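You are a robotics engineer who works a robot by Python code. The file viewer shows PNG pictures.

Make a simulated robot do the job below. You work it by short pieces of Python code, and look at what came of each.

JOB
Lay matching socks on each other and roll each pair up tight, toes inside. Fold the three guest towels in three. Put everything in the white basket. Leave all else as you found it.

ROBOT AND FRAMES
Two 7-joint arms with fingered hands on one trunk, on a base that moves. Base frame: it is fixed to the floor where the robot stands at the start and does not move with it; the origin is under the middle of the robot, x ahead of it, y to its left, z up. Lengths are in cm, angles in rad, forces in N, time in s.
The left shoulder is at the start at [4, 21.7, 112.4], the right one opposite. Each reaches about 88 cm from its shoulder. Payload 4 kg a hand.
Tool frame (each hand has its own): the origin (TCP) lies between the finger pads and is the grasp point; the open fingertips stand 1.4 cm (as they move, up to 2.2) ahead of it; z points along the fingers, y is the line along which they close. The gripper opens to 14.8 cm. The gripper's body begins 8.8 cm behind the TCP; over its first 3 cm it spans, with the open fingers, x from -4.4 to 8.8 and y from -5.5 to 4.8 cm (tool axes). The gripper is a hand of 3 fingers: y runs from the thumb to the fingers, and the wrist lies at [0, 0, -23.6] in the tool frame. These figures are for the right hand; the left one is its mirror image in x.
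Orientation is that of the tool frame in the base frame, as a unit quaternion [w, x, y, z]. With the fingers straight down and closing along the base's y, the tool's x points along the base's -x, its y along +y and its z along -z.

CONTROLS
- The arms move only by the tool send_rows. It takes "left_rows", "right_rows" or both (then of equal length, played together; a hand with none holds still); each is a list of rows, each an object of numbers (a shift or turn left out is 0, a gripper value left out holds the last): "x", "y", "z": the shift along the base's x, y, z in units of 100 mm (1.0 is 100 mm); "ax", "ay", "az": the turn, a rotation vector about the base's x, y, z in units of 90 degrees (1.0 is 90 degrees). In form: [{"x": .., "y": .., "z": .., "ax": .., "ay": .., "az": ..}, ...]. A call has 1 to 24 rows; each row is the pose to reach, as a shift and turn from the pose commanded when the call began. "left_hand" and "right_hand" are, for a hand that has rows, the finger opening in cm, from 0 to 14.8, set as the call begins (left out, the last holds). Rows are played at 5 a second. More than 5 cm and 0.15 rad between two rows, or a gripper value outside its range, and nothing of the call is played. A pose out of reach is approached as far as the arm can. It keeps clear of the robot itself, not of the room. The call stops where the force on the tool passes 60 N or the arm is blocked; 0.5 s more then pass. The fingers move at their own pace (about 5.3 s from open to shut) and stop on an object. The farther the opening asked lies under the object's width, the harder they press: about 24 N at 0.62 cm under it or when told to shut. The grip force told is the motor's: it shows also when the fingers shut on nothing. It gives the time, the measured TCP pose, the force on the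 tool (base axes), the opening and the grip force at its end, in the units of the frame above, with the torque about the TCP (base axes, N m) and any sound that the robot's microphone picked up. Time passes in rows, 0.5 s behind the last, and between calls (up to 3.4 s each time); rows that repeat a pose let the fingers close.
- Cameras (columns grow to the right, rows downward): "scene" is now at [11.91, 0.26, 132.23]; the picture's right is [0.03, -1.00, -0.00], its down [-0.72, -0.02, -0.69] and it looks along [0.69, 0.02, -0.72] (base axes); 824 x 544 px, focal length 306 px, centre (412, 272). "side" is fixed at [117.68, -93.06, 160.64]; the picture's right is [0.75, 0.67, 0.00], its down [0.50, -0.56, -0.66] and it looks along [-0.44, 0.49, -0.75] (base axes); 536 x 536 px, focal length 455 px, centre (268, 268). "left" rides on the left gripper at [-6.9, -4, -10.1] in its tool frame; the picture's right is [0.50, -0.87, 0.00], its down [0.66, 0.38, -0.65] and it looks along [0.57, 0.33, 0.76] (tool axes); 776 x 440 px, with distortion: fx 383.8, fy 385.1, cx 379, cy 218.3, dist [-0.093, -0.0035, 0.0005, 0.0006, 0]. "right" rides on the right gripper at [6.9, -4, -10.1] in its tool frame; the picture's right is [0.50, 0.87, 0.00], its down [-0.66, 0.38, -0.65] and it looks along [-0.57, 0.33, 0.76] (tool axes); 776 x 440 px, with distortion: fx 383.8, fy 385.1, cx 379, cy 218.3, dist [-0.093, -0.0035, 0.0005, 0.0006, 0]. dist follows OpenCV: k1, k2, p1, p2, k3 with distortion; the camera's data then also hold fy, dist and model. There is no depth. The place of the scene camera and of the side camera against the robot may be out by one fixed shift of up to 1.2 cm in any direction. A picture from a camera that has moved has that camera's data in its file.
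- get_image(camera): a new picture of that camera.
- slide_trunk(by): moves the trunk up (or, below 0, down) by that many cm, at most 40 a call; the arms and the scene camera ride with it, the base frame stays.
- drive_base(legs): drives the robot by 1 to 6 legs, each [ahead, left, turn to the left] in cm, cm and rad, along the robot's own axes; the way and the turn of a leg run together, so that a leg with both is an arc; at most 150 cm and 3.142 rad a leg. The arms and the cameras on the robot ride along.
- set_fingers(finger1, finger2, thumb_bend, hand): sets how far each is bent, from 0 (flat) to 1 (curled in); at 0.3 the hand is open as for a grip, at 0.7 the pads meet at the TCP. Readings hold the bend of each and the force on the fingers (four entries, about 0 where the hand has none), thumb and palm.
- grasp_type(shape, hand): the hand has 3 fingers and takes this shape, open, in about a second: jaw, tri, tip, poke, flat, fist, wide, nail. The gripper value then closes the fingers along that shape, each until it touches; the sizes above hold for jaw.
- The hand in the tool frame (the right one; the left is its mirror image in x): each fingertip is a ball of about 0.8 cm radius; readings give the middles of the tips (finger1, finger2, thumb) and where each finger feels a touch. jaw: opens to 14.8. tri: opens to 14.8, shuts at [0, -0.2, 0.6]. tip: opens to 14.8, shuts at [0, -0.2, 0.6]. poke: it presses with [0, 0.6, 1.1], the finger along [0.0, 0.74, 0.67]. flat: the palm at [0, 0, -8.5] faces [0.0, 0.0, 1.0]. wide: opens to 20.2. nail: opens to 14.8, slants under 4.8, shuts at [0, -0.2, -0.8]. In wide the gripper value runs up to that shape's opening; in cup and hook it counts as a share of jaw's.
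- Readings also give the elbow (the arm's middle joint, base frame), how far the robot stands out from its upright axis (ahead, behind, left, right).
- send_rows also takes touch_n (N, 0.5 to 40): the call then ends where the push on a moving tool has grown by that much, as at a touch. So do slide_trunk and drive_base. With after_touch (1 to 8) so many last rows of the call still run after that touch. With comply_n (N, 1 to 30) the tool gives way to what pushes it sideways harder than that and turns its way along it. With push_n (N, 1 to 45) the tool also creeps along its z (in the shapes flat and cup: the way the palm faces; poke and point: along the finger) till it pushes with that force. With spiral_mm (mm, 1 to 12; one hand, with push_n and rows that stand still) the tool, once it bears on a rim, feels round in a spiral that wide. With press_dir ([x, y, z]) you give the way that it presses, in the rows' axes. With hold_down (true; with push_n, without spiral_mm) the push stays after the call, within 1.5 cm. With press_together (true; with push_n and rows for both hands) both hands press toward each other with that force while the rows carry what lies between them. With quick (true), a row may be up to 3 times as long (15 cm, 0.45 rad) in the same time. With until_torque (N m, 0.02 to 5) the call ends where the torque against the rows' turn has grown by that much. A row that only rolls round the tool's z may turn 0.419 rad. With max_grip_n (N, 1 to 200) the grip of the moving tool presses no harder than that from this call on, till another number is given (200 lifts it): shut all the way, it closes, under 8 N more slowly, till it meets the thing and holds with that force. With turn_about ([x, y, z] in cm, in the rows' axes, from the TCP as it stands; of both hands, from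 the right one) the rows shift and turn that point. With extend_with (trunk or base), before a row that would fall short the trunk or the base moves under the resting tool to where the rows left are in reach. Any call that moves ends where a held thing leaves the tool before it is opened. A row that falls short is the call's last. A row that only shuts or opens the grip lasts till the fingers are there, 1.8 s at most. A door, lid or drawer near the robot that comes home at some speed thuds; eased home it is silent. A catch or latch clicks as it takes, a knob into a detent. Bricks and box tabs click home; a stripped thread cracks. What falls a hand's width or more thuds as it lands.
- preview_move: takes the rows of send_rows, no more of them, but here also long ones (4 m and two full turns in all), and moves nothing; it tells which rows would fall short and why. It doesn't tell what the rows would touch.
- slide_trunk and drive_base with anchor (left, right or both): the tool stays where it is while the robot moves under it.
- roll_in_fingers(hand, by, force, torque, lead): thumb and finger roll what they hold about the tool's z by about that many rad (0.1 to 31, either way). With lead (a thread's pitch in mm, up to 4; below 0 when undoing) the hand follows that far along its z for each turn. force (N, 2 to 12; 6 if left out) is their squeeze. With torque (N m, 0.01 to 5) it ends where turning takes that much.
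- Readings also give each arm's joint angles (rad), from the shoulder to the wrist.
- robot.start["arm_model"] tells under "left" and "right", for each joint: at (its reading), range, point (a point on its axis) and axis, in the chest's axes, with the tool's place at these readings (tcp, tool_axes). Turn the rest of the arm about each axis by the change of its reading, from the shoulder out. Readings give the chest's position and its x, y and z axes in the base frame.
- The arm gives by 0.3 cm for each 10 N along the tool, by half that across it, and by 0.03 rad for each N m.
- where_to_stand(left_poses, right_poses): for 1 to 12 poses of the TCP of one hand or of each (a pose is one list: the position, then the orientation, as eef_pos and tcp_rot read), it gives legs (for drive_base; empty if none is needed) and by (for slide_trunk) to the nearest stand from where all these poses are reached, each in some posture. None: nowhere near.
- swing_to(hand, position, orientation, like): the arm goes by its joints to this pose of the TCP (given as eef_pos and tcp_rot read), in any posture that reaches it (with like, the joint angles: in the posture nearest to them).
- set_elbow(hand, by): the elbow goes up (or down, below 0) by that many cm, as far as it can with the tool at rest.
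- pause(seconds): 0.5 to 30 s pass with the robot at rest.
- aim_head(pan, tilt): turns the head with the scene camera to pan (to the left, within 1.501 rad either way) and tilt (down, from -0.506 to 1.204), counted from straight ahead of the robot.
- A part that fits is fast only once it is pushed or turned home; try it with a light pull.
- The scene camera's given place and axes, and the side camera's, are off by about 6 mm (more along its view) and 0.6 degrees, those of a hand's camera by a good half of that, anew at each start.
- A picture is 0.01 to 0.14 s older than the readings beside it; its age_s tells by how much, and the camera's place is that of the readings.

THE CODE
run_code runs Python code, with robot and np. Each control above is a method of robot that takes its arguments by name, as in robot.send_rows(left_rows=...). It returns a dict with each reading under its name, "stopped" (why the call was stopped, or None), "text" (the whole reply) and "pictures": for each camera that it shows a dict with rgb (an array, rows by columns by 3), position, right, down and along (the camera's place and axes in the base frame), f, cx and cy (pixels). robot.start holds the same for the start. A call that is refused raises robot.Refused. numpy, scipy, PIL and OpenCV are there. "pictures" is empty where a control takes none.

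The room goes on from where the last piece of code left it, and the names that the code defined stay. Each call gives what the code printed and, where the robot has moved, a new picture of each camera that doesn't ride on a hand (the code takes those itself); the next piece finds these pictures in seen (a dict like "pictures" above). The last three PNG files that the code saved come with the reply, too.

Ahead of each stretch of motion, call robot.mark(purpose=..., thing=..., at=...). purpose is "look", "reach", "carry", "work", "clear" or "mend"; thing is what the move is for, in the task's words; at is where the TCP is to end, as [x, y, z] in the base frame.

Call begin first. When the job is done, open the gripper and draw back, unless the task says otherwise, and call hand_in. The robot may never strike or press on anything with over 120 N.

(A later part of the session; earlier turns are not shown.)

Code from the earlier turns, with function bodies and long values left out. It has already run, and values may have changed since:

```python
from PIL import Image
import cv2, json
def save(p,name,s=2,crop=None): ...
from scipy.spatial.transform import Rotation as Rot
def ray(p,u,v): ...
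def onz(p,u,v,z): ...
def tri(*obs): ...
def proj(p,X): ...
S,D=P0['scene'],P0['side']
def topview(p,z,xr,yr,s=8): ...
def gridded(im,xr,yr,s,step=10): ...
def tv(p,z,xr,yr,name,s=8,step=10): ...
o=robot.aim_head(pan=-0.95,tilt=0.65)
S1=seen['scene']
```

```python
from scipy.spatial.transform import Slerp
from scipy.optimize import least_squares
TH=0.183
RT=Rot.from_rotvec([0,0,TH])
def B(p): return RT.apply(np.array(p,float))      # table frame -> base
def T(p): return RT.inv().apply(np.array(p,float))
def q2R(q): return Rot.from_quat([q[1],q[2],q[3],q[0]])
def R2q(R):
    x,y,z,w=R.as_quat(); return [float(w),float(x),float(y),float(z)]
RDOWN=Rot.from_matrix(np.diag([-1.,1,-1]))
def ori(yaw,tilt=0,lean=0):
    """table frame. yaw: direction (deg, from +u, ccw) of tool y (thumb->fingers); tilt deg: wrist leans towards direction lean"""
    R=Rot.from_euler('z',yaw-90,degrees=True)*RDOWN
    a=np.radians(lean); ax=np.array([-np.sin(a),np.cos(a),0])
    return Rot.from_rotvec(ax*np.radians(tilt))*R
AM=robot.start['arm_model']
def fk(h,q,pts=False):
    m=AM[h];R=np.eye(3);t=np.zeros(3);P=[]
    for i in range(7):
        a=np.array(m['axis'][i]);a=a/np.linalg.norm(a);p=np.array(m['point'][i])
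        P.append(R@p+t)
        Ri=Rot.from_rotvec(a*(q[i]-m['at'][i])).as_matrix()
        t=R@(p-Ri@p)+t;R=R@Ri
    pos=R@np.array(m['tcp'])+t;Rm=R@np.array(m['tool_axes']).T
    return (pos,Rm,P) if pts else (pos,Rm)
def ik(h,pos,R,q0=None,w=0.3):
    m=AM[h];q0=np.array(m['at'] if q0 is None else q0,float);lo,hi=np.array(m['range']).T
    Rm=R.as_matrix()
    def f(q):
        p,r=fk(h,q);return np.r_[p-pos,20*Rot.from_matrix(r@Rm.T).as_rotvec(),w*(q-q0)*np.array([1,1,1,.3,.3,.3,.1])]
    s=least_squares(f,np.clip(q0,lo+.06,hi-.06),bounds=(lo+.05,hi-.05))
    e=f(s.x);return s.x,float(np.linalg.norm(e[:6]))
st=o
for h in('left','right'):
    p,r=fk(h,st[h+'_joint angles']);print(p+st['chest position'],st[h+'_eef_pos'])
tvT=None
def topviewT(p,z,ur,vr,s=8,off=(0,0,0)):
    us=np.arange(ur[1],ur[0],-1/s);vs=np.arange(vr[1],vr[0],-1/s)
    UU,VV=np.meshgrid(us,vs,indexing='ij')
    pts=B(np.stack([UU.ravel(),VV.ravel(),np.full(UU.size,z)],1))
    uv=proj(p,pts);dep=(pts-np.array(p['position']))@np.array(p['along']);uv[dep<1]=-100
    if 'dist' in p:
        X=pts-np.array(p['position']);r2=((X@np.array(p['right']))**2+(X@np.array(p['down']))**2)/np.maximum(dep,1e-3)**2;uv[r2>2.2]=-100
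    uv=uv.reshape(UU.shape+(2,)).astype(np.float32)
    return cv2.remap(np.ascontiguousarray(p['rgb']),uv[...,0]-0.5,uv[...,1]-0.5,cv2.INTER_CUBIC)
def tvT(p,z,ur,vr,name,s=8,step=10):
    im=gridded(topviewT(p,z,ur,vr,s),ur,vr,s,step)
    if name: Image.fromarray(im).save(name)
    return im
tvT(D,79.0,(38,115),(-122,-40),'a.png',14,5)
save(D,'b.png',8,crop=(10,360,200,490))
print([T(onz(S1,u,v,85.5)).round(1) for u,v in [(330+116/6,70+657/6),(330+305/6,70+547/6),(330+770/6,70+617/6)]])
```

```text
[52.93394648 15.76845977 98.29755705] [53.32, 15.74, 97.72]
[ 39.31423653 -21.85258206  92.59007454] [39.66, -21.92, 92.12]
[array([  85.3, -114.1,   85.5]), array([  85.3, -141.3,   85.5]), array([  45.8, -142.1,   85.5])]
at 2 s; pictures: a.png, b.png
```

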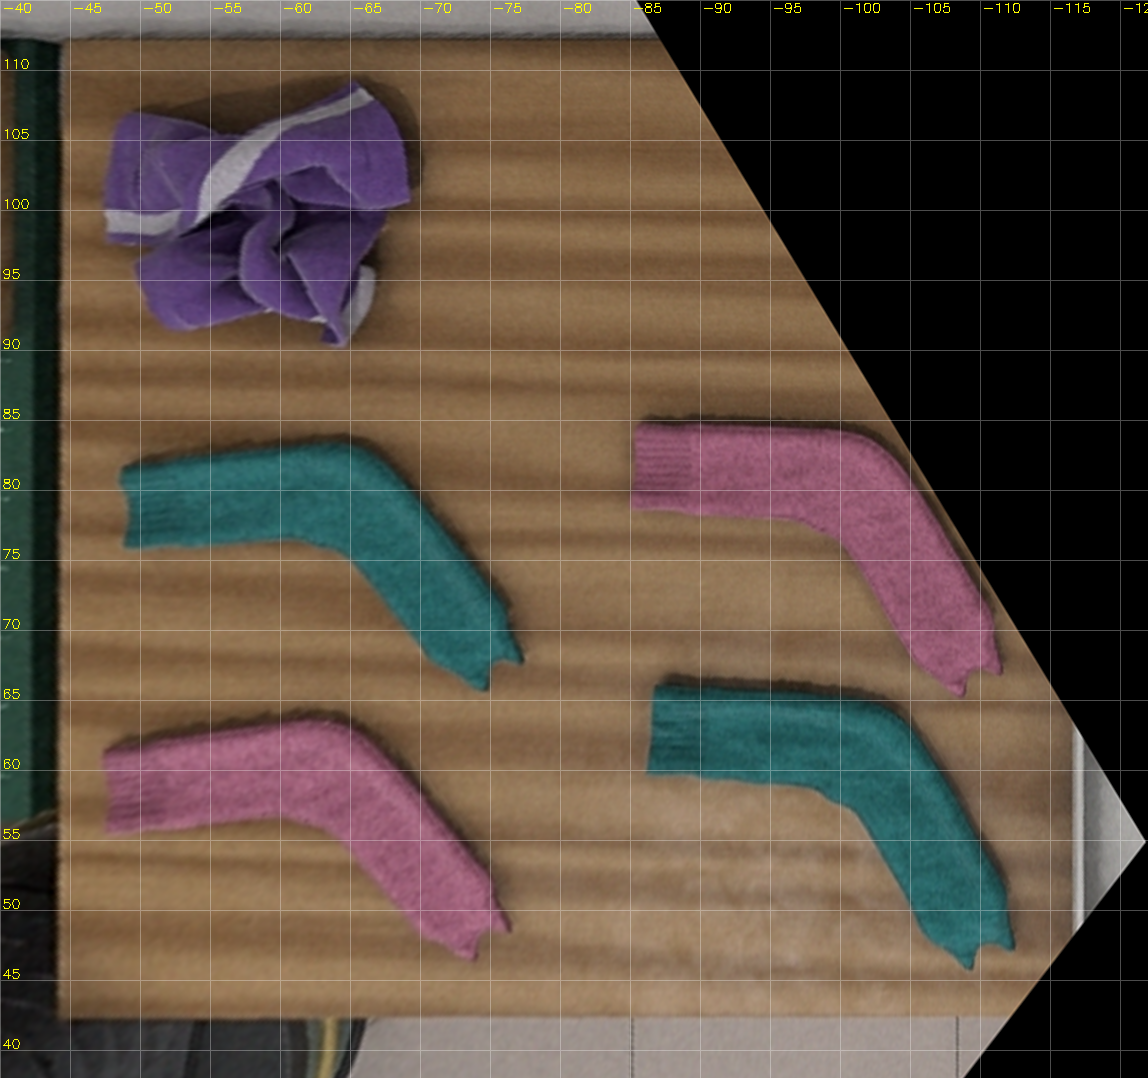

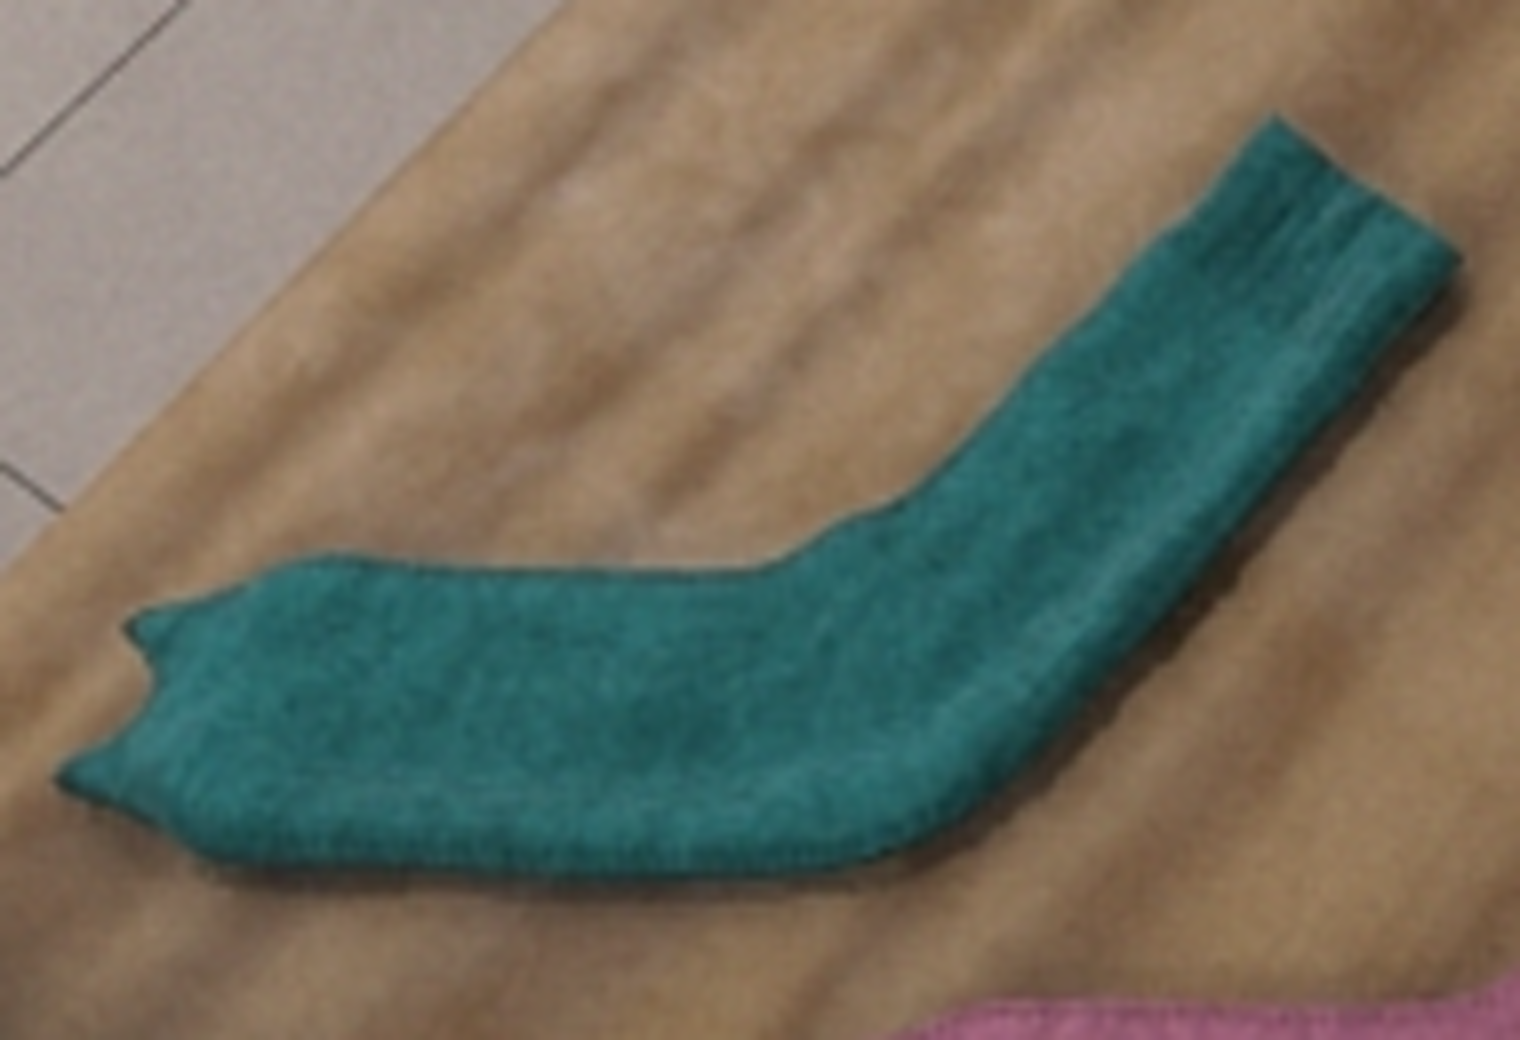

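```python
for u,v in [(680,853),(590,880),(495,968),(437,1080),(1020,865),(1112,897),(1212,995),(1255,1080)]:
    print(onz(S,u/2,v/2,102).round(1))
def ikT(h,stand,pos,R,q0=None,w=0.3):
    u,v,hd,cz=stand;Rh=Rot.from_euler('z',hd,degrees=True)
    p=Rh.inv().apply(np.array(pos,float)-[u,v,cz])-[0.85,0,-0.5]
    return ik(h,p,Rh.inv()*R,q0,w)
q0={'left':[1.4,0.4,-1.4,1.0,-1.9,1.9,0],'right':[1.4,0.4,-1.4,1.0,-1.9,1.9,0]}
tests=[('left',(81.7,-87.7,79.5),ori(270)),('right',(69,-108.3,79.5),ori(34)),('right',(69,-108.3,79.5),ori(214)),('left',(78.8,-51.3,79.5),ori(275)),('right',(69,-73.7,79.5),ori(220))]
for stand in [(16,-88,0,110),(16,-92,0,110),(15,-84,-12,110),(15,-84,-12,116),(16,-88,-8,112)]:
    print(stand)
    for h,p,R in tests:
        q,e=ikT(h,stand,p,R,q0[h],0.05);print('  ',h,p,q.round(2),round(e,2))
```

```text
[ 20.9   7.2 102. ]
[ 19.7  11.1 102. ]
[ 16.3  14.  102. ]
[ 12.8  14.7 102. ]
[ 20.9  -8.3 102. ]
[ 19.8 -12.2 102. ]
[ 16.4 -15.1 102. ]
[ 13.8 -15.7 102. ]
(16, -88, 0, 110)
   left (81.7, -87.7, 79.5) [ 1.45 -0.25 -1.46  0.19 -2.28  1.77  1.47] 0.48
   right (69, -108.3, 79.5) [ 1.35  0.65 -1.44  1.62 -2.36  1.92  2.88] 0.0
   right (69, -108.3, 79.5) [ 1.36  0.65 -1.45  1.62 -2.35  1.91 -0.25] 0.0
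   left (78.8, -51.3, 79.5) [ 1.4   0.63 -1.42  0.89 -2.29  1.85  1.33] 0.0
   right (69, -73.7, 79.5) [ 1.4  -0.25 -1.49  0.88 -2.39  1.9  -0.18] 0.0
(16, -92, 0, 110)
   left (81.7, -87.7, 79.5) [ 1.44 -0.09 -1.44  0.43 -2.33  1.83  1.52] 0.0
   right (69, -108.3, 79.5) [ 1.35  0.56 -1.45  1.61 -2.38  1.93  2.95] 0.0
   right (69, -108.3, 79.5) [ 1.36  0.56 -1.46  1.61 -2.36  1.92 -0.18] 0.0
   left (78.8, -51.3, 79.5) [ 1.4   0.65 -1.42  0.78 -2.28  1.83  1.21] 0.0
   right (69, -73.7, 79.5) [ 1.43 -0.35 -1.57  0.75 -2.25  1.78 -0.14] 0.82
(15, -84, -12, 110)
   left (81.7, -87.7, 79.5) [ 1.43  0.09 -1.44  0.63 -2.33  1.85  1.73] 0.0
   right (69, -108.3, 79.5) [ 1.38  0.39 -1.45  1.32 -2.37  1.92  2.64] 0.0
   right (69, -108.3, 79.5) [ 1.38  0.39 -1.46  1.32 -2.36  1.91 -0.5 ] 0.0
   left (78.8, -51.3, 79.5) [ 1.36  0.93 -1.41  1.19 -2.26  1.83  1.54] 0.0
   right (69, -73.7, 79.5) [ 1.42 -0.35 -1.57  0.87 -2.25  1.75 -0.22] 1.78
(15, -84, -12, 116)
   left (81.7, -87.7, 79.5) [ 1.34  0.02 -1.45  0.47 -2.3   1.71  1.71] 0.0
   right (69, -108.3, 79.5) [ 1.29  0.37 -1.48  1.26 -2.37  1.79  2.67] 0.0
   right (69, -108.3, 79.5) [ 1.3   0.37 -1.49  1.26 -2.36  1.78 -0.47] 0.0
   left (78.8, -51.3, 79.5) [ 1.27  0.9  -1.45  1.12 -2.19  1.66  1.59] 0.0
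   right (69, -73.7, 79.5) [ 1.3  -0.35 -1.57  0.83 -2.33  1.66 -0.21] 2.15
(16, -88, -8, 112)
   left (81.7, -87.7, 79.5) [ 1.39  0.1  -1.45  0.7  -2.33  1.82  1.74] 0.0
   right (69, -108.3, 79.5) [ 1.34  0.44 -1.46  1.45 -2.38  1.89  2.8 ] 0.0
   right (69, -108.3, 79.5) [ 1.34  0.44 -1.48  1.45 -2.37  1.88 -0.33] 0.0
   left (78.8, -51.3, 79.5) [ 1.33  0.87 -1.42  1.09 -2.24  1.78  1.45] 0.0
   right (69, -73.7, 79.5) [ 1.38 -0.35 -1.57  0.87 -2.28  1.72 -0.14] 1.96
at 2 s; pictures: none, as the robot has not moved
```

```python
tests=[('left',(78.8,-52,79.5),ori(95)),('right',(69.8,-73,79.5),ori(102)),('left',(62.8,-90,81),ori(88)),('right',(50,-108.6,81),ori(94)),
('left',(81.7,-88.4,79.5),ori(88)),('right',(69.6,-107.8,79.5),ori(93)),('left',(58.8,-51,81),ori(97)),('right',(50.3,-72.2,81),ori(104))]
for stand in [(17,-85,0,110),(17,-84,-4,112),(17,-82,-7,112),(16.5,-80,-10,112)]:
    print(stand)
    for h,p,R in tests:
        q,e=ikT(h,stand,p,R,q0[h],0.05);print('  ',h,p,q.round(2),round(e,2))
```

```text
(17, -85, 0, 110)
   left (78.8, -52, 79.5) [ 1.39  0.64 -1.43  1.04 -2.3   1.86 -1.67] 0.0
   right (69.8, -73, 79.5) [ 1.39 -0.17 -1.49  1.01 -2.4   1.92  1.92] 0.0
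   left (62.8, -90, 81) [ 1.39  0.1  -1.5   1.6  -2.4   1.99 -0.78] 0.0
   right (50, -108.6, 81) [ 1.3   1.   -1.46  2.43 -2.39  1.96  2.28] 0.0
   left (81.7, -88.4, 79.5) [ 1.45 -0.31 -1.49  0.19 -2.26  1.75 -1.65] 0.72
   right (69.6, -107.8, 79.5) [ 1.35  0.71 -1.44  1.64 -2.35  1.91  1.82] 0.0
   left (58.8, -51, 81) [ 1.33  1.14 -1.44  2.03 -2.29  1.87 -1.16] 0.0
   right (50.3, -72.2, 81) [ 1.36 -0.12 -1.54  1.8  -2.45  2.05  2.54] 0.0
(17, -84, -4, 112)
   left (78.8, -52, 79.5) [ 1.35  0.74 -1.44  1.14 -2.27  1.8  -1.58] 0.0
   right (69.8, -73, 79.5) [ 1.35 -0.25 -1.5   0.92 -2.41  1.87  1.86] 0.0
   left (62.8, -90, 81) [ 1.36  0.16 -1.52  1.63 -2.41  1.96 -0.72] 0.0
   right (50, -108.6, 81) [ 1.28  0.94 -1.49  2.36 -2.43  1.93  2.22] 0.0
   left (81.7, -88.4, 79.5) [ 1.42 -0.26 -1.45  0.19 -2.3   1.75 -1.62] 0.15
   right (69.6, -107.8, 79.5) [ 1.33  0.62 -1.46  1.55 -2.36  1.87  1.78] 0.0
   left (58.8, -51, 81) [ 1.29  1.22 -1.47  2.08 -2.29  1.78 -1.07] 0.0
   right (50.3, -72.2, 81) [ 1.32 -0.15 -1.57  1.77 -2.48  2.03  2.49] 0.0
(17, -82, -7, 112)
   left (78.8, -52, 79.5) [ 1.34  0.8  -1.44  1.23 -2.27  1.8  -1.5 ] 0.0
   right (69.8, -73, 79.5) [ 1.35 -0.26 -1.5   0.92 -2.41  1.88  1.82] 0.0
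   left (62.8, -90, 81) [ 1.36  0.17 -1.51  1.62 -2.41  1.96 -0.68] 0.0
   right (50, -108.6, 81) [ 1.28  0.93 -1.49  2.31 -2.42  1.92  2.13] 0.0
   left (81.7, -88.4, 79.5) [ 1.41 -0.19 -1.45  0.3  -2.31  1.77 -1.54] 0.0
   right (69.6, -107.8, 79.5) [ 1.33  0.58 -1.46  1.48 -2.36  1.87  1.7 ] 0.0
   left (58.8, -51, 81) [ 1.29  1.25 -1.48  2.14 -2.29  1.77 -0.98] 0.0
   right (50.3, -72.2, 81) [ 1.32 -0.15 -1.57  1.79 -2.48  2.03  2.46] 0.0
(16.5, -80, -10, 112)
   left (78.8, -52, 79.5) [ 1.33  0.85 -1.44  1.28 -2.26  1.79 -1.44] 0.0
   right (69.8, -73, 79.5) [ 1.35 -0.29 -1.5   0.88 -2.41  1.87  1.76] 0.0
   left (62.8, -90, 81) [ 1.36  0.18 -1.51  1.6  -2.41  1.95 -0.65] 0.0
   right (50, -108.6, 81) [ 1.29  0.91 -1.48  2.24 -2.4   1.92  2.03] 0.0
   left (81.7, -88.4, 79.5) [ 1.42 -0.21 -1.44  0.19 -2.29  1.75 -1.57] 0.06
   right (69.6, -107.8, 79.5) [ 1.34  0.52 -1.46  1.39 -2.35  1.86  1.61] 0.0
   left (58.8, -51, 81) [ 1.28  1.28 -1.49  2.18 -2.29  1.76 -0.91] 0.0
   right (50.3, -72.2, 81) [ 1.32 -0.14 -1.57  1.8  -2.48  2.03  2.4 ] 0.0
at 2 s; pictures: none, as the robot has not moved
```

```python
def brief(o,hands=('left','right')):
    print('t',o['clock'],'stopped:',o['stopped'])
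    for h in hands:
        print(' ',h,'T',T(o[h+'_eef_pos']).round(2),'F',o[h+'_contact_force'],'w',o[h+'_grip_width'],'gf',o[h+'_finger_force'],'bend',o[h+'_bend'],'ff',o[h+'_finger forces'],'q',np.round(o[h+'_joint angles'],2))
def upd(o):
    global st
    st=o;return o
def standT():
    x,y,hd=st['robot x, y, heading'];p=T([x,y,0]);return (round(p[0],2),round(p[1],2),round(np.degrees(hd-TH),2),st['chest position'][2])
def leg_to(u,v,hd):
    x,y,h=st['robot x, y, heading'];tg=B([u,v,0]);phi=TH+np.radians(hd)-h
    d=Rot.from_rotvec([0,0,-(h+phi/2)]).apply([tg[0]-x,tg[1]-y,0])/np.sinc(phi/2/np.pi)
    return [float(d[0]),float(d[1]),float(phi)]
robot.mark(purpose='reach',thing='socks',at=list(B([58,-108,92])))
lg=leg_to(16.5,-82,-7);print(lg)
upd(robot.drive_base(legs=[lg]));brief(st);print(standT())
upd(robot.aim_head(pan=0.05,tilt=0.9))
```

```text
[28.71780311372559, -78.91547786623245, 0.05782695236039692]
t 6.6 stopped: None
  left T [ 71.59 -73.44  97.75] F [0.0, -0.7, -0.2] w 14.79 gf 0.0 bend [0.3, 0.3, 0.3] ff [0.0, 0.1, 0.0, 0.1, 0.0, 0.0] q [ 1.75  0.55 -1.56  1.58 -2.11  2.06 -1.23]
  right T [  53.1  -108.98   92.14] F [0.4, -0.3, -0.2] w 14.79 gf 0.0 bend [0.3, 0.3, 0.3] ff [0.0, 0.0, 0.1, 0.1, 0.0, 0.0] q [ 1.47  0.87 -1.3   2.2  -2.29  2.2   2.13]
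(np.float64(16.53), np.float64(-81.84), np.float64(-7.68), 112.32)
at 8 s; pictures: scene, side
```

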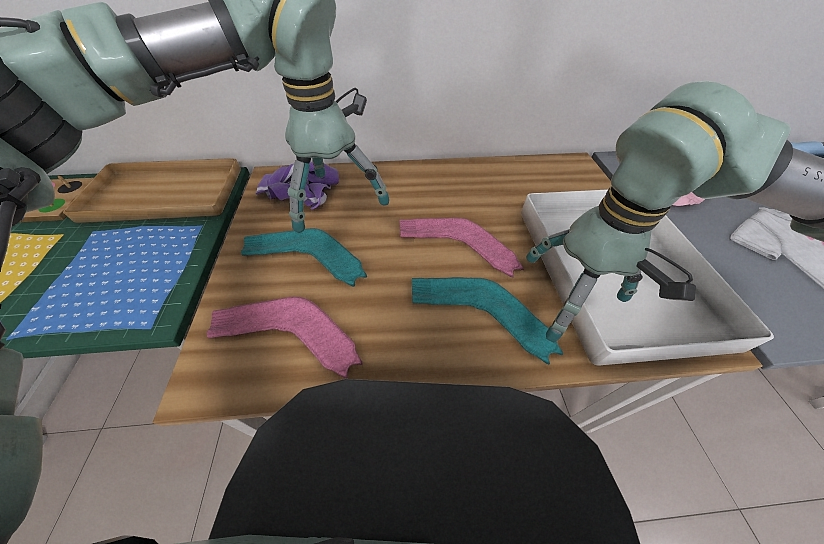

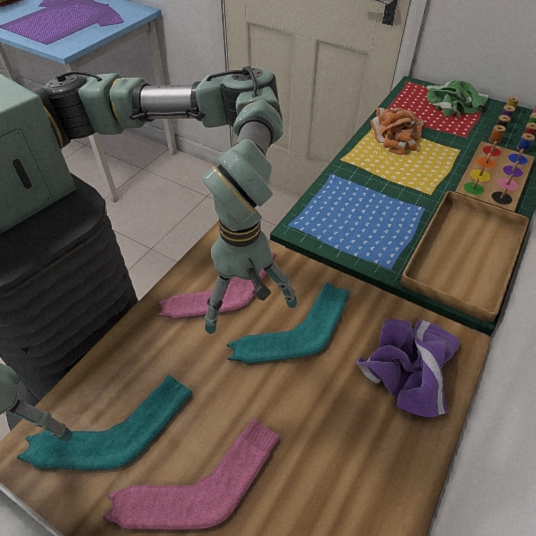

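```python
def cam(c): return robot.get_image(camera=c)['pictures'][c]
S2=seen['scene'];D2=seen['side']
tvT(S2,79.0,(38,115),(-150,-40),'a.png',12,5)
L=cam('left');Rr=cam('right')
tvT(L,79.0,(38,115),(-122,-40),'b.png',12,5)
tvT(Rr,79.0,(38,115),(-150,-68),'c.png',12,5)
def tipsB(o,h):
    return q2R(o[h+'_tcp_rot']).apply(np.array(o[h+'_fingertips']))+o[h+'_eef_pos']
for h in('left','right'):
    print(h,proj(S2,tipsB(st,h)).round(1),proj(D2,tipsB(st,h)).round(1))
```

```text
left [[321.4 175.5]
 [301.2 228.3]
 [382.5 201.9]] [[299.  305. ]
 [236.5 266.3]
 [220.3 330.8]]
right [[545.3 331.6]
 [527.6 257.2]
 [615.3 294.5]] [[ 25.6 383.9]
 [ 77.6 438.1]
 [-23.9 473.6]]
at 8 s; pictures: a.png, b.png, c.png
```

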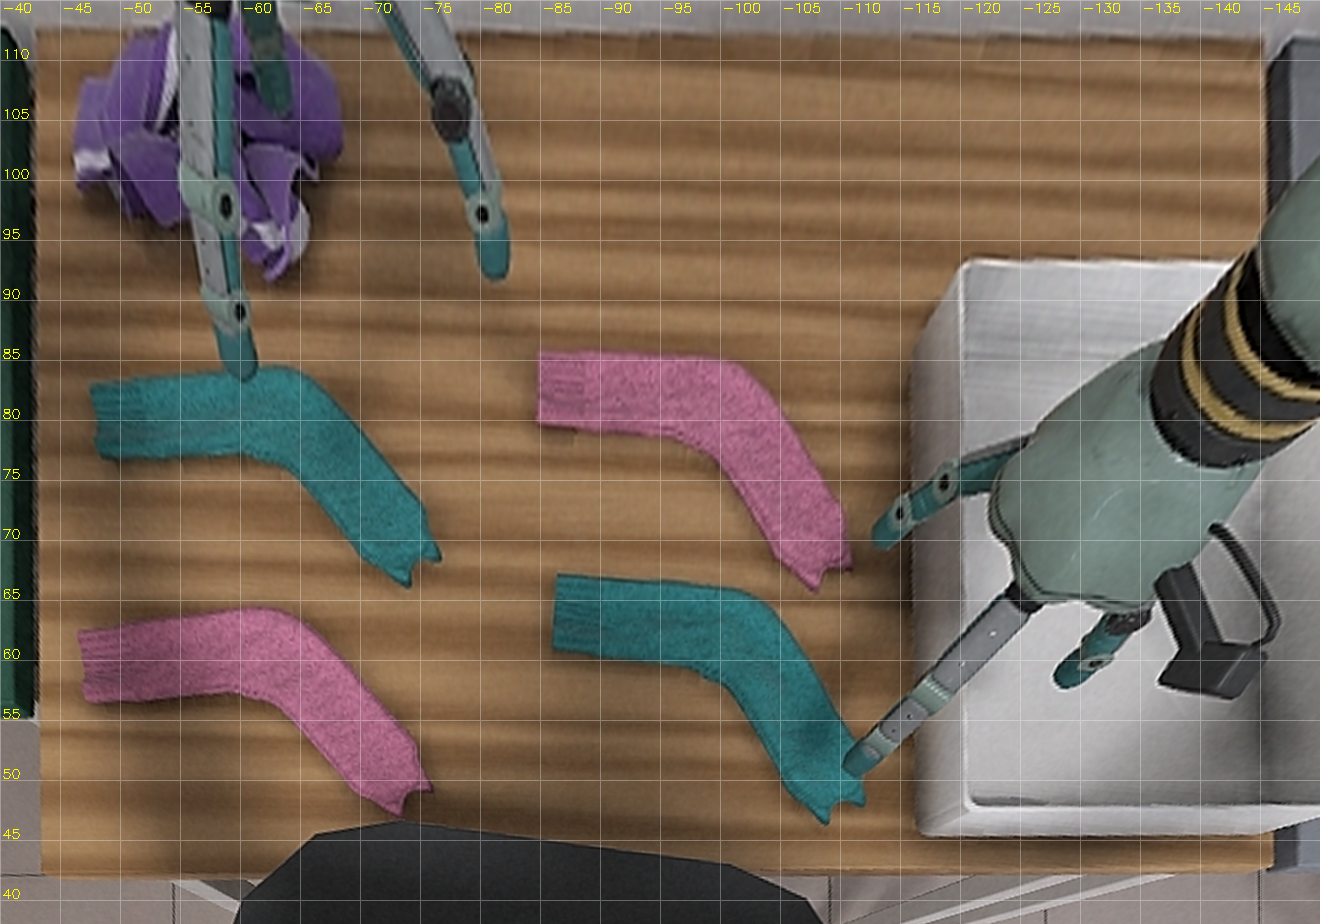

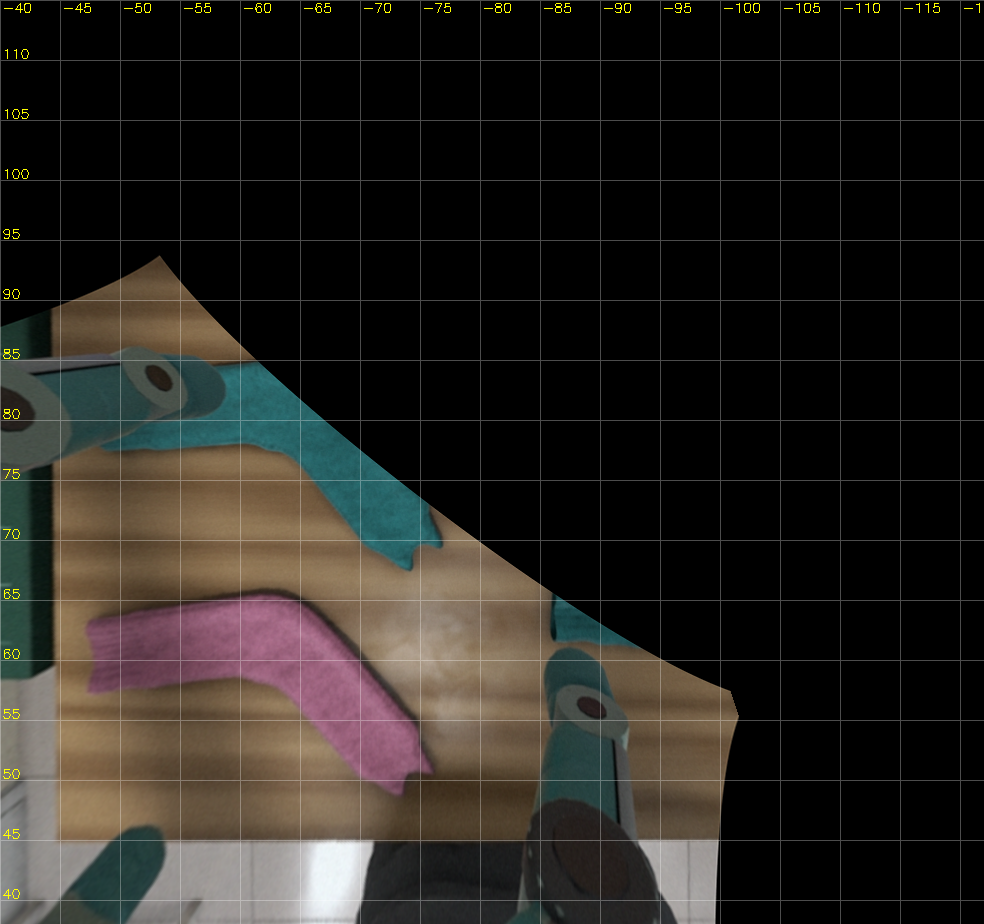

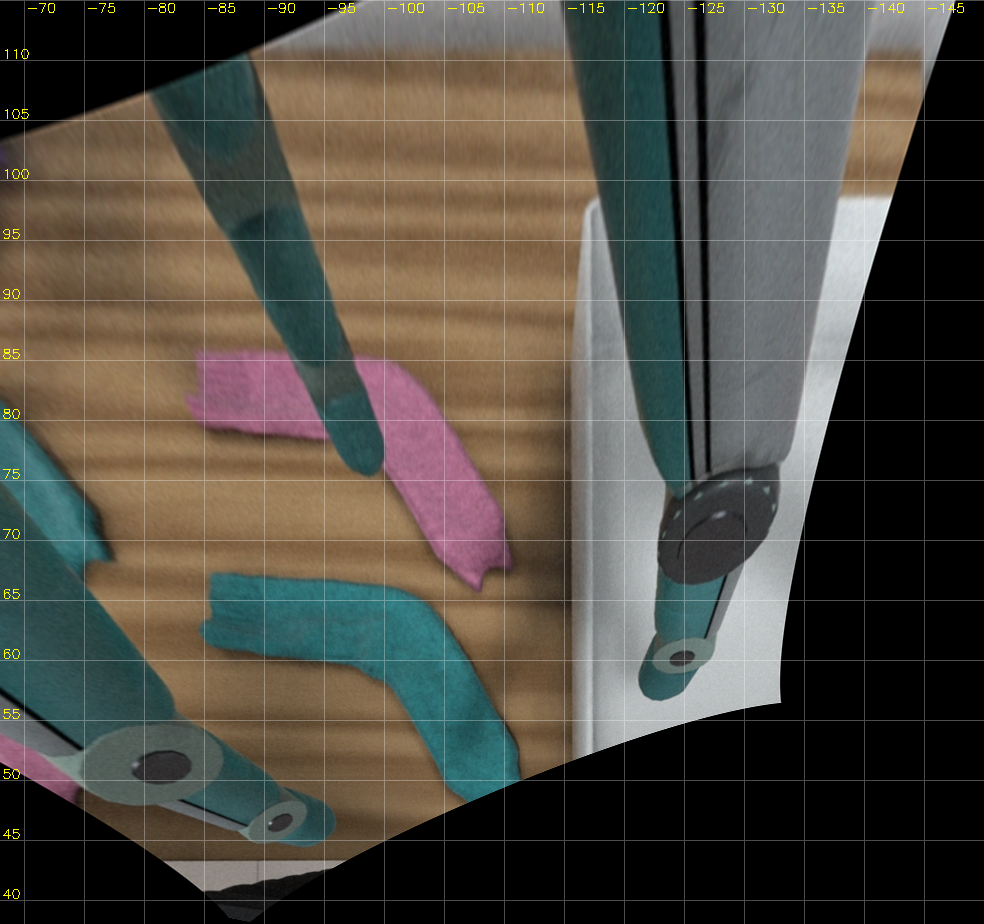

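```python
st2=st
def tipcrops(items,name,R=20,s=6,cols=6):
    tiles=[]
    for lab,p,X in items:
        uv=proj(p,X)[0];H,W=p['rgb'].shape[:2]
        if not(0<uv[0]<W and 0<uv[1]<H): continue
        c=np.round(uv).astype(int)
        pad=cv2.copyMakeBorder(np.ascontiguousarray(p['rgb']),R,R,R,R,cv2.BORDER_CONSTANT)
        t=cv2.resize(pad[c[1]:c[1]+2*R,c[0]:c[0]+2*R],None,fx=s,fy=s,interpolation=cv2.INTER_CUBIC)
        dep=(np.array(X)-p['position'])@p['along']
        cc=((uv-c+R)*s).round().astype(int)
        cv2.circle(t,tuple(int(a) for a in cc),int(0.8*p['f']/dep*s),(255,255,0),1);cv2.circle(t,tuple(int(a) for a in cc),2,(255,0,0),-1)
        cv2.putText(t,lab,(2,14),0,0.5,(255,255,255),1);tiles.append(t)
    while len(tiles)%cols: tiles.append(np.zeros_like(tiles[0]))
    Image.fromarray(np.vstack([np.hstack(tiles[i:i+cols]) for i in range(0,len(tiles),cols)])).save(name)
items=[]
for n,p,o_ in [('S0',S,robot.start),('S2',S2,st2),('D0',D,robot.start),('D2',D2,st2)]:
    for h in('left','right'):
        for i,X in enumerate(tipsB(o_,h)): items.append((f'{n}{h[0]}{i}',p,X))
tipcrops(items,'a.png')
```

```text
at 8 s; pictures: a.png
```

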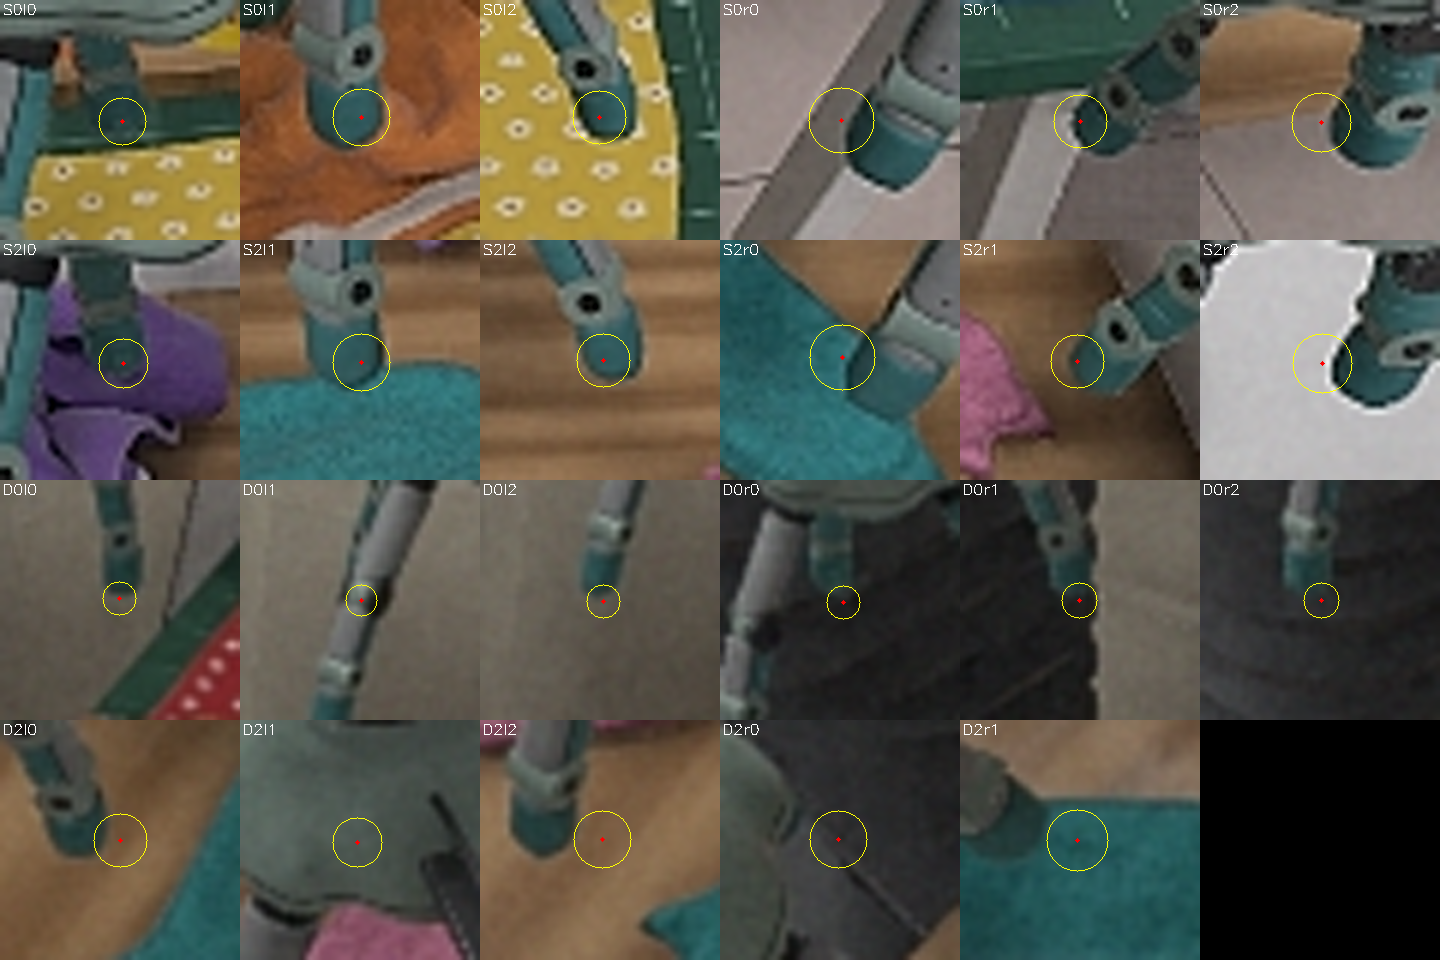

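```python
CAL={k:np.zeros(6) for k in('scene','side','left','right')}
def corr(p,c):
    M=np.array([p['right'],p['down'],p['along']]).T
    q=dict(p);q['position']=np.array(p['position'])+M@c[:3]
    M2=M@Rot.from_rotvec(c[3:]).as_matrix();q['right'],q['down'],q['along']=M2.T
    return q
offs={'S0l0':(-2,-3),'S0l1':(-2.3,.2),'S0l2':(1.5,-.8),'S0r0':(7.3,5),'S0r1':(4.2,.7),'S0r2':(8.5,1.3),'S2l0':(-1.7,-2.5),'S2l1':(-2.5,-1.2),'S2l2':(1.8,-1.3),'S2r0':(7.2,3.8),'S2r1':(4.2,.7),'S2r2':(8.7,.8),'D2l0':(-7.2,-1.8),'D2l2':(-10,-2),'D2r1':(-11.7,-2.2)}
fixobs=[('scene' if l_[0]=='S' else 'side',p,X,proj(p,X)[0]+offs[l_]) for l_,p,X in items if l_ in offs]
def tvpix(p,c,r,s,u1,v1,z=79): return proj(p,B([u1-r/s,v1-c/s,z]))[0]
F={'side':(D2,14,115,-40,dict(pa1=(474,959),pa2=(510,931),ta1=(487,691),ta2=(523,662),tb1=(971,969),tb2=(1014,948),pb1=(963,696),pb2=(1002,672),fl=(59,1019),rl=(63,40))),
'scene':(S2,12,115,-40,dict(pa1=(401,816),pa2=(432,791),ta1=(409,586),ta2=(441,559),tb1=(828,824),tb2=(865,804),pb1=(816,591),pb2=(852,570),fl=(41,877),rl=(37,31))),
'left':(L,12,115,-40,dict(pa1=(402,795),pa2=(433,772),ta1=(411,570),ta2=(442,546),fl=(57,840))),
'right':(Rr,12,115,-68,dict(ta2=(115,560),pb1=(479,591),pb2=(511,569)))}
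names=list(F['side'][4]);cams=list(CAL)
ptobs=[(c,F[c][0],n,tvpix(F[c][0],*F[c][4][n],*F[c][1:4])) for c in cams for n in F[c][4]]
sig={'scene':[.7,.7,1.2,.01,.01,.01],'side':[1.5,1.5,1.5,.015,.015,.015],'left':[.2,.2,.3,.006,.006,.006],'right':[.2,.2,.3,.006,.006,.006]}
def res(x):
    C={c:x[6*i:6*i+6] for i,c in enumerate(cams)};Pn={n:x[24+3*i:27+3*i] for i,n in enumerate(names)}
    r=[C[c]/sig[c] for c in cams]
    r+=[(proj(corr(p,C[c]),X)[0]-uv)/1.2 for c,p,X,uv in fixobs]
    r+=[(proj(corr(p,C[c]),Pn[n])[0]-uv)/(0.8 if c in('scene','side') else 1.5) for c,p,n,uv in ptobs]
    zs=np.array([Pn[n][2] for n in names[:8]]);r.append((zs-zs.mean())/0.15);r.append([(Pn['fl'][2]-Pn['rl'][2])/.15])
    return np.concatenate(r)
x0=np.r_[np.zeros(24),np.concatenate([B([115-F['side'][4][n][1]/14,-40-F['side'][4][n][0]/14,79]) for n in names])]
s=least_squares(res,x0);print(np.sqrt(np.mean(s.fun**2)))
for i,c in enumerate(cams): CAL[c]=s.x[6*i:6*i+6];print(c,CAL[c].round(3))
for i,n in enumerate(names): print(n,T(s.x[24+3*i:27+3*i]).round(2))
def cam(c): return corr(robot.get_image(camera=c)['pictures'][c],CAL[c])
tvT(corr(D2,CAL['side']),78.6,(38,95),(-122,-40),'a.png',16,5)
tvT(corr(S2,CAL['scene']),78.6,(38,95),(-122,-40),'b.png',16,5)
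```

```text
0.3923700941635435
scene [-5.090e-01 -1.400e-01  1.619e+00 -1.000e-03  5.000e-03 -0.000e+00]
side [ 1.245  0.097  0.856 -0.005  0.002 -0.005]
left [ 0.031  0.065  0.26  -0.001  0.001 -0.001]
right [-0.075 -0.011 -0.037  0.    -0.002 -0.   ]
pa1 [ 47.91 -73.3   78.23]
pa2 [ 49.94 -75.89  78.27]
ta1 [ 66.98 -74.04  78.18]
ta2 [ 69.08 -76.67  78.24]
tb1 [  47.23 -108.62   78.21]
tb2 [  48.82 -111.67   78.26]
pb1 [  66.59 -107.9    78.12]
pb2 [  68.34 -110.72   78.2 ]
fl [ 43.13 -43.13  77.53]
rl [113.42 -43.06  77.56]
at 8 s; pictures: a.png, b.png
```

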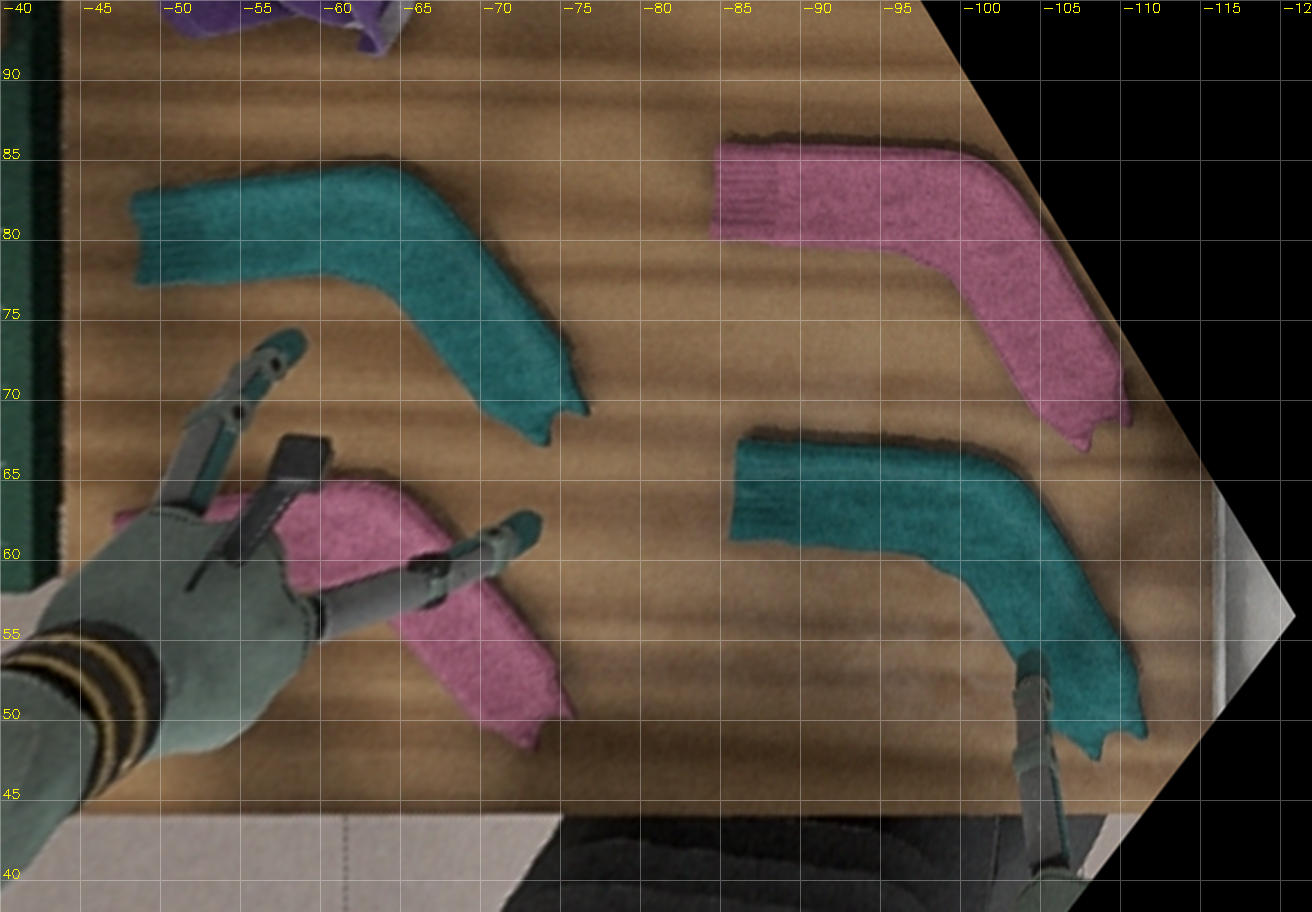

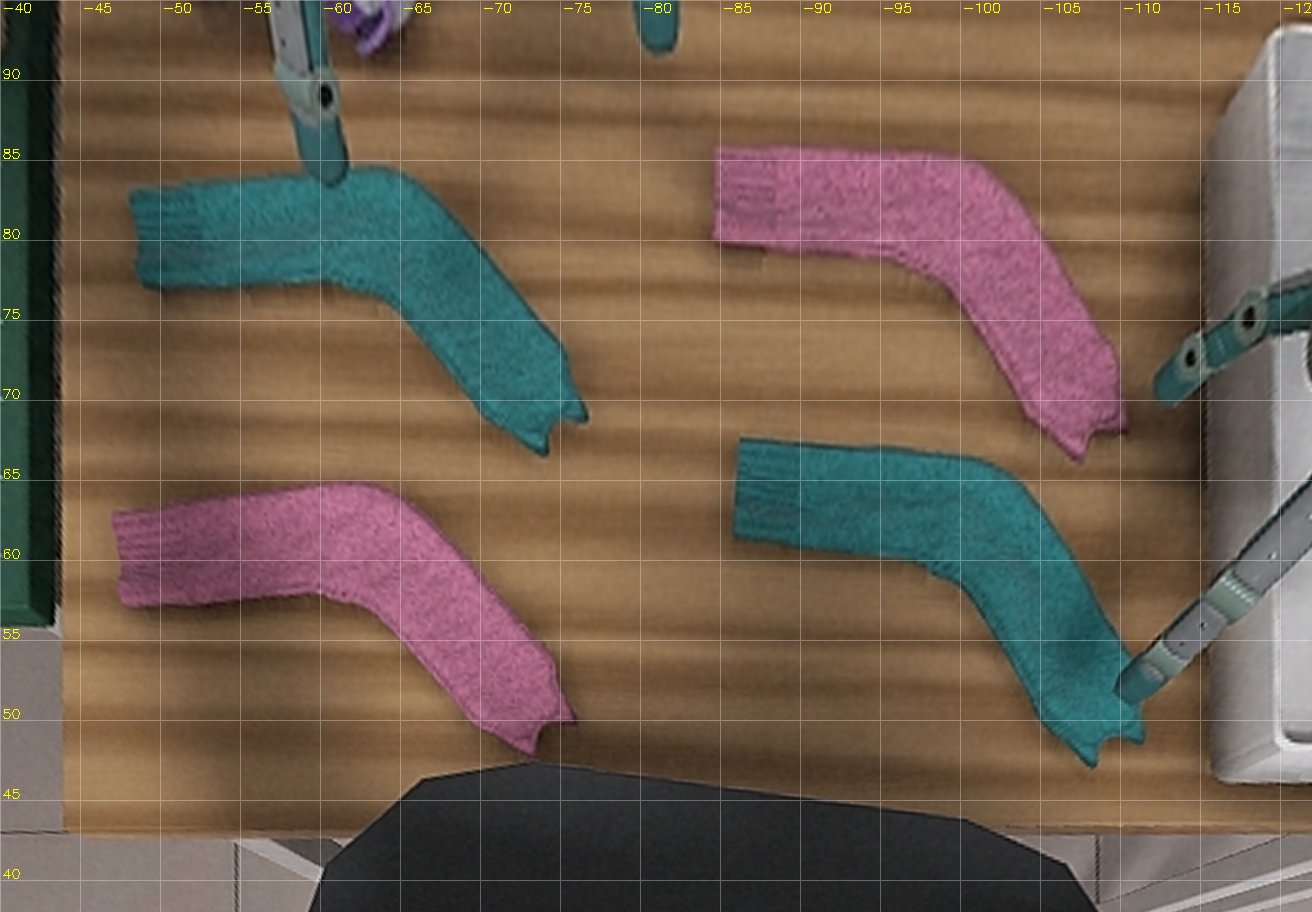

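```python
from scipy.interpolate import PchipInterpolator
ZT=77.5
def cur(h):
    return T(st[h+'_eef_pos']),RT.inv()*q2R(st[h+'_tcp_rot'])
def curve(h,wps,start=None):
    p0,R0=start or cur(h);P=[p0];Rs=[R0]
    for w in wps:
        P.append(P[-1] if w[0] is None else np.array(w[0],float));Rs.append(Rs[-1] if w[1] is None else w[1])
    return np.array(P),Rs
def sample(paths,step=2.5,rstep=0.11,n=None,ease=True,start=None):
    """paths: {hand:[(pos,R),...]} equal lengths; returns {hand:[(pos,R)]} one per row"""
    C={h:curve(h,w,(start or {}).get(h)) for h,w in paths.items()}
    k=len(next(iter(C.values()))[0])
    d=[max(max(np.linalg.norm(P[i+1]-P[i])/step,(Rs[i+1]*Rs[i].inv()).magnitude()/rstep,1e-2) for P,Rs in C.values()) for i in range(k-1)]
    s_=np.r_[0,np.cumsum(d)]
    if n is None: n=max(1,int(np.ceil(s_[-1]+(1.5 if ease else 0))))
    w=np.ones(n)
    if ease and n>=5: w[0]=w[-1]=0.45;w[1]=w[-2]=0.8
    ts=np.cumsum(w)/w.sum()*s_[-1];ts[-1]=s_[-1]
    out={}
    for h,(P,Rs) in C.items():
        pp=PchipInterpolator(s_,P)(ts) if k>2 else np.array([P[0]+(P[1]-P[0])*t/s_[-1] for t in ts])
        rr=Slerp(s_,Rot.concatenate(Rs))(np.clip(ts,0,s_[-1]))
        out[h]=[(pp[i],rr[i]) for i in range(n)]
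    return out
def torows(h,poses):
    p0,R0=cur(h);rows=[]
    for p,R in poses:
        d=B(p-p0)/10;a=B((R*R0.inv()).as_rotvec())/(np.pi/2)
        rows.append(dict(zip(('x','y','z','ax','ay','az'),map(float,np.r_[d,a]))))
    return rows
def play(sm,hand=None,prev=False,quiet=False,**kw):
    n=len(next(iter(sm.values())));nc=int(np.ceil(n/24));m=int(np.ceil(n/nc))
    if prev:
        idx=np.unique(np.linspace(0,n-1,min(n,24)).round().astype(int))
        r=robot.preview_move(**{h+'_rows':torows(h,[ps[i] for i in idx]) for h,ps in sm.items()});print(n,'rows;',r['text'][:700]);return r
    for c in range(nc):
        a={h+'_rows':torows(h,ps[c*m:(c+1)*m]) for h,ps in sm.items()}
        if hand and c==0: a.update({h+'_hand':float(v) for h,v in hand.items()})
        o=upd(robot.send_rows(**a,**kw))
        if o['stopped']: break
    if not quiet: brief(o,tuple(sm))
    return o
def go(paths,hand=None,step=2.5,rstep=0.11,n=None,hold=0,ease=True,**kw):
    sm=sample(paths,step,rstep,n,ease)
    for h in sm: sm[h]+= [sm[h][-1]]*hold
    return play(sm,hand,**kw)
def still(hs,n,hand=None,quiet=False,**kw):
    a={h+'_rows':[{'x':0.0}]*n for h in hs}
    if hand: a.update({h+'_hand':float(v) for h,v in hand.items()})
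    o=upd(robot.send_rows(**a,**kw))
    if not quiet: brief(o,hs)
    return o
def mark(purpose,thing,p): robot.mark(purpose=purpose,thing=thing,at=[float(a) for a in B(p)])
def hands(name,hs=('left','right'),s=1):
    ims=[cam(h) for h in hs];save(np.hstack([i['rgb'] for i in ims]),name,s);return ims
gL=np.array([80.3,-51.0,83.5]);gR=np.array([71.1,-72.6,83.5])
pth={'left':[(gL+[-1.5,-3,5],ori(90)),(gL,ori(95))],'right':[(gR+[-2.5,-5,5],ori(148)),(gR,ori(162))]}
r=go(pth,prev=True)
```

```text
19 rows; every row is in reach
left fingertips at the last pose, as now bent (base frame): [[93.9, -29.7, 83.0], [80.2, -33.5, 83.0], [90.3, -43.4, 83.0]]
right fingertips at the last pose, as now bent (base frame): [[78.0, -64.9, 83.0], [79.9, -50.8, 83.0], [91.1, -59.5, 83.0]]
at 8 s; pictures: scene, side
```

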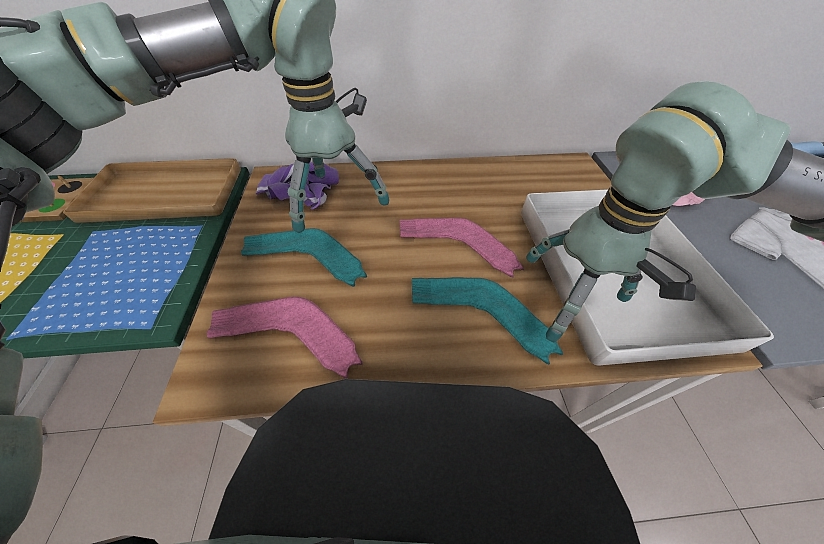

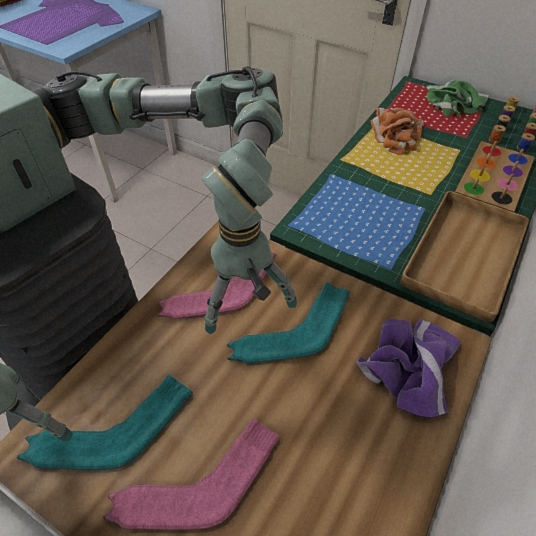

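```python
mark('reach','teal sock',gR)
go(pth,hand={'left':4.2,'right':4.2})
print(st['left_fingertips'],st['right_fingertips'])
L,Rr=hands('a.png')
a=tvT(L,78.5,(70,90),(-65,-42),None,30,5);b=tvT(Rr,78.5,(60,80),(-84,-61),None,30,5)
for im,h,u1,v1 in((a,'left',90,-42),(b,'right',80,-61)):
    for X in T(tipsB(st,h)): cv2.circle(im,(int((v1-X[1])*30),int((u1-X[0])*30)),24,(255,0,0),2)
Image.fromarray(np.hstack([a,b])).save('b.png')
```

```text
t 13.5 stopped: None
  left T [ 80.17 -50.91  83.63] F [0.2, -0.5, -0.5] w 4.25 gf 0.0 bend [0.59, 0.59, 0.58] ff [0.0, 0.1, 0.0, 0.0, 0.0, 0.0] q [ 1.52  0.8  -1.65  1.17 -2.1   1.74 -1.53]
  right T [ 71.   -72.55  83.58] F [-0.4, -0.7, -0.6] w 4.08 gf 0.1 bend [0.59, 0.59, 0.59] ff [0.1, 0.0, 0.0, 0.0, 0.0, 0.0] q [ 1.5  -0.31 -1.64  0.83 -2.15  1.79  0.77]
[[-2.45, 1.4, 0.68], [2.46, 1.39, 0.54], [0.0, -2.9, 0.61]] [[2.54, 1.5, 0.53], [-2.51, 1.46, 0.59], [-0.03, -2.93, 0.63]]
at 14 s; pictures: scene, side, a.png, b.png
```

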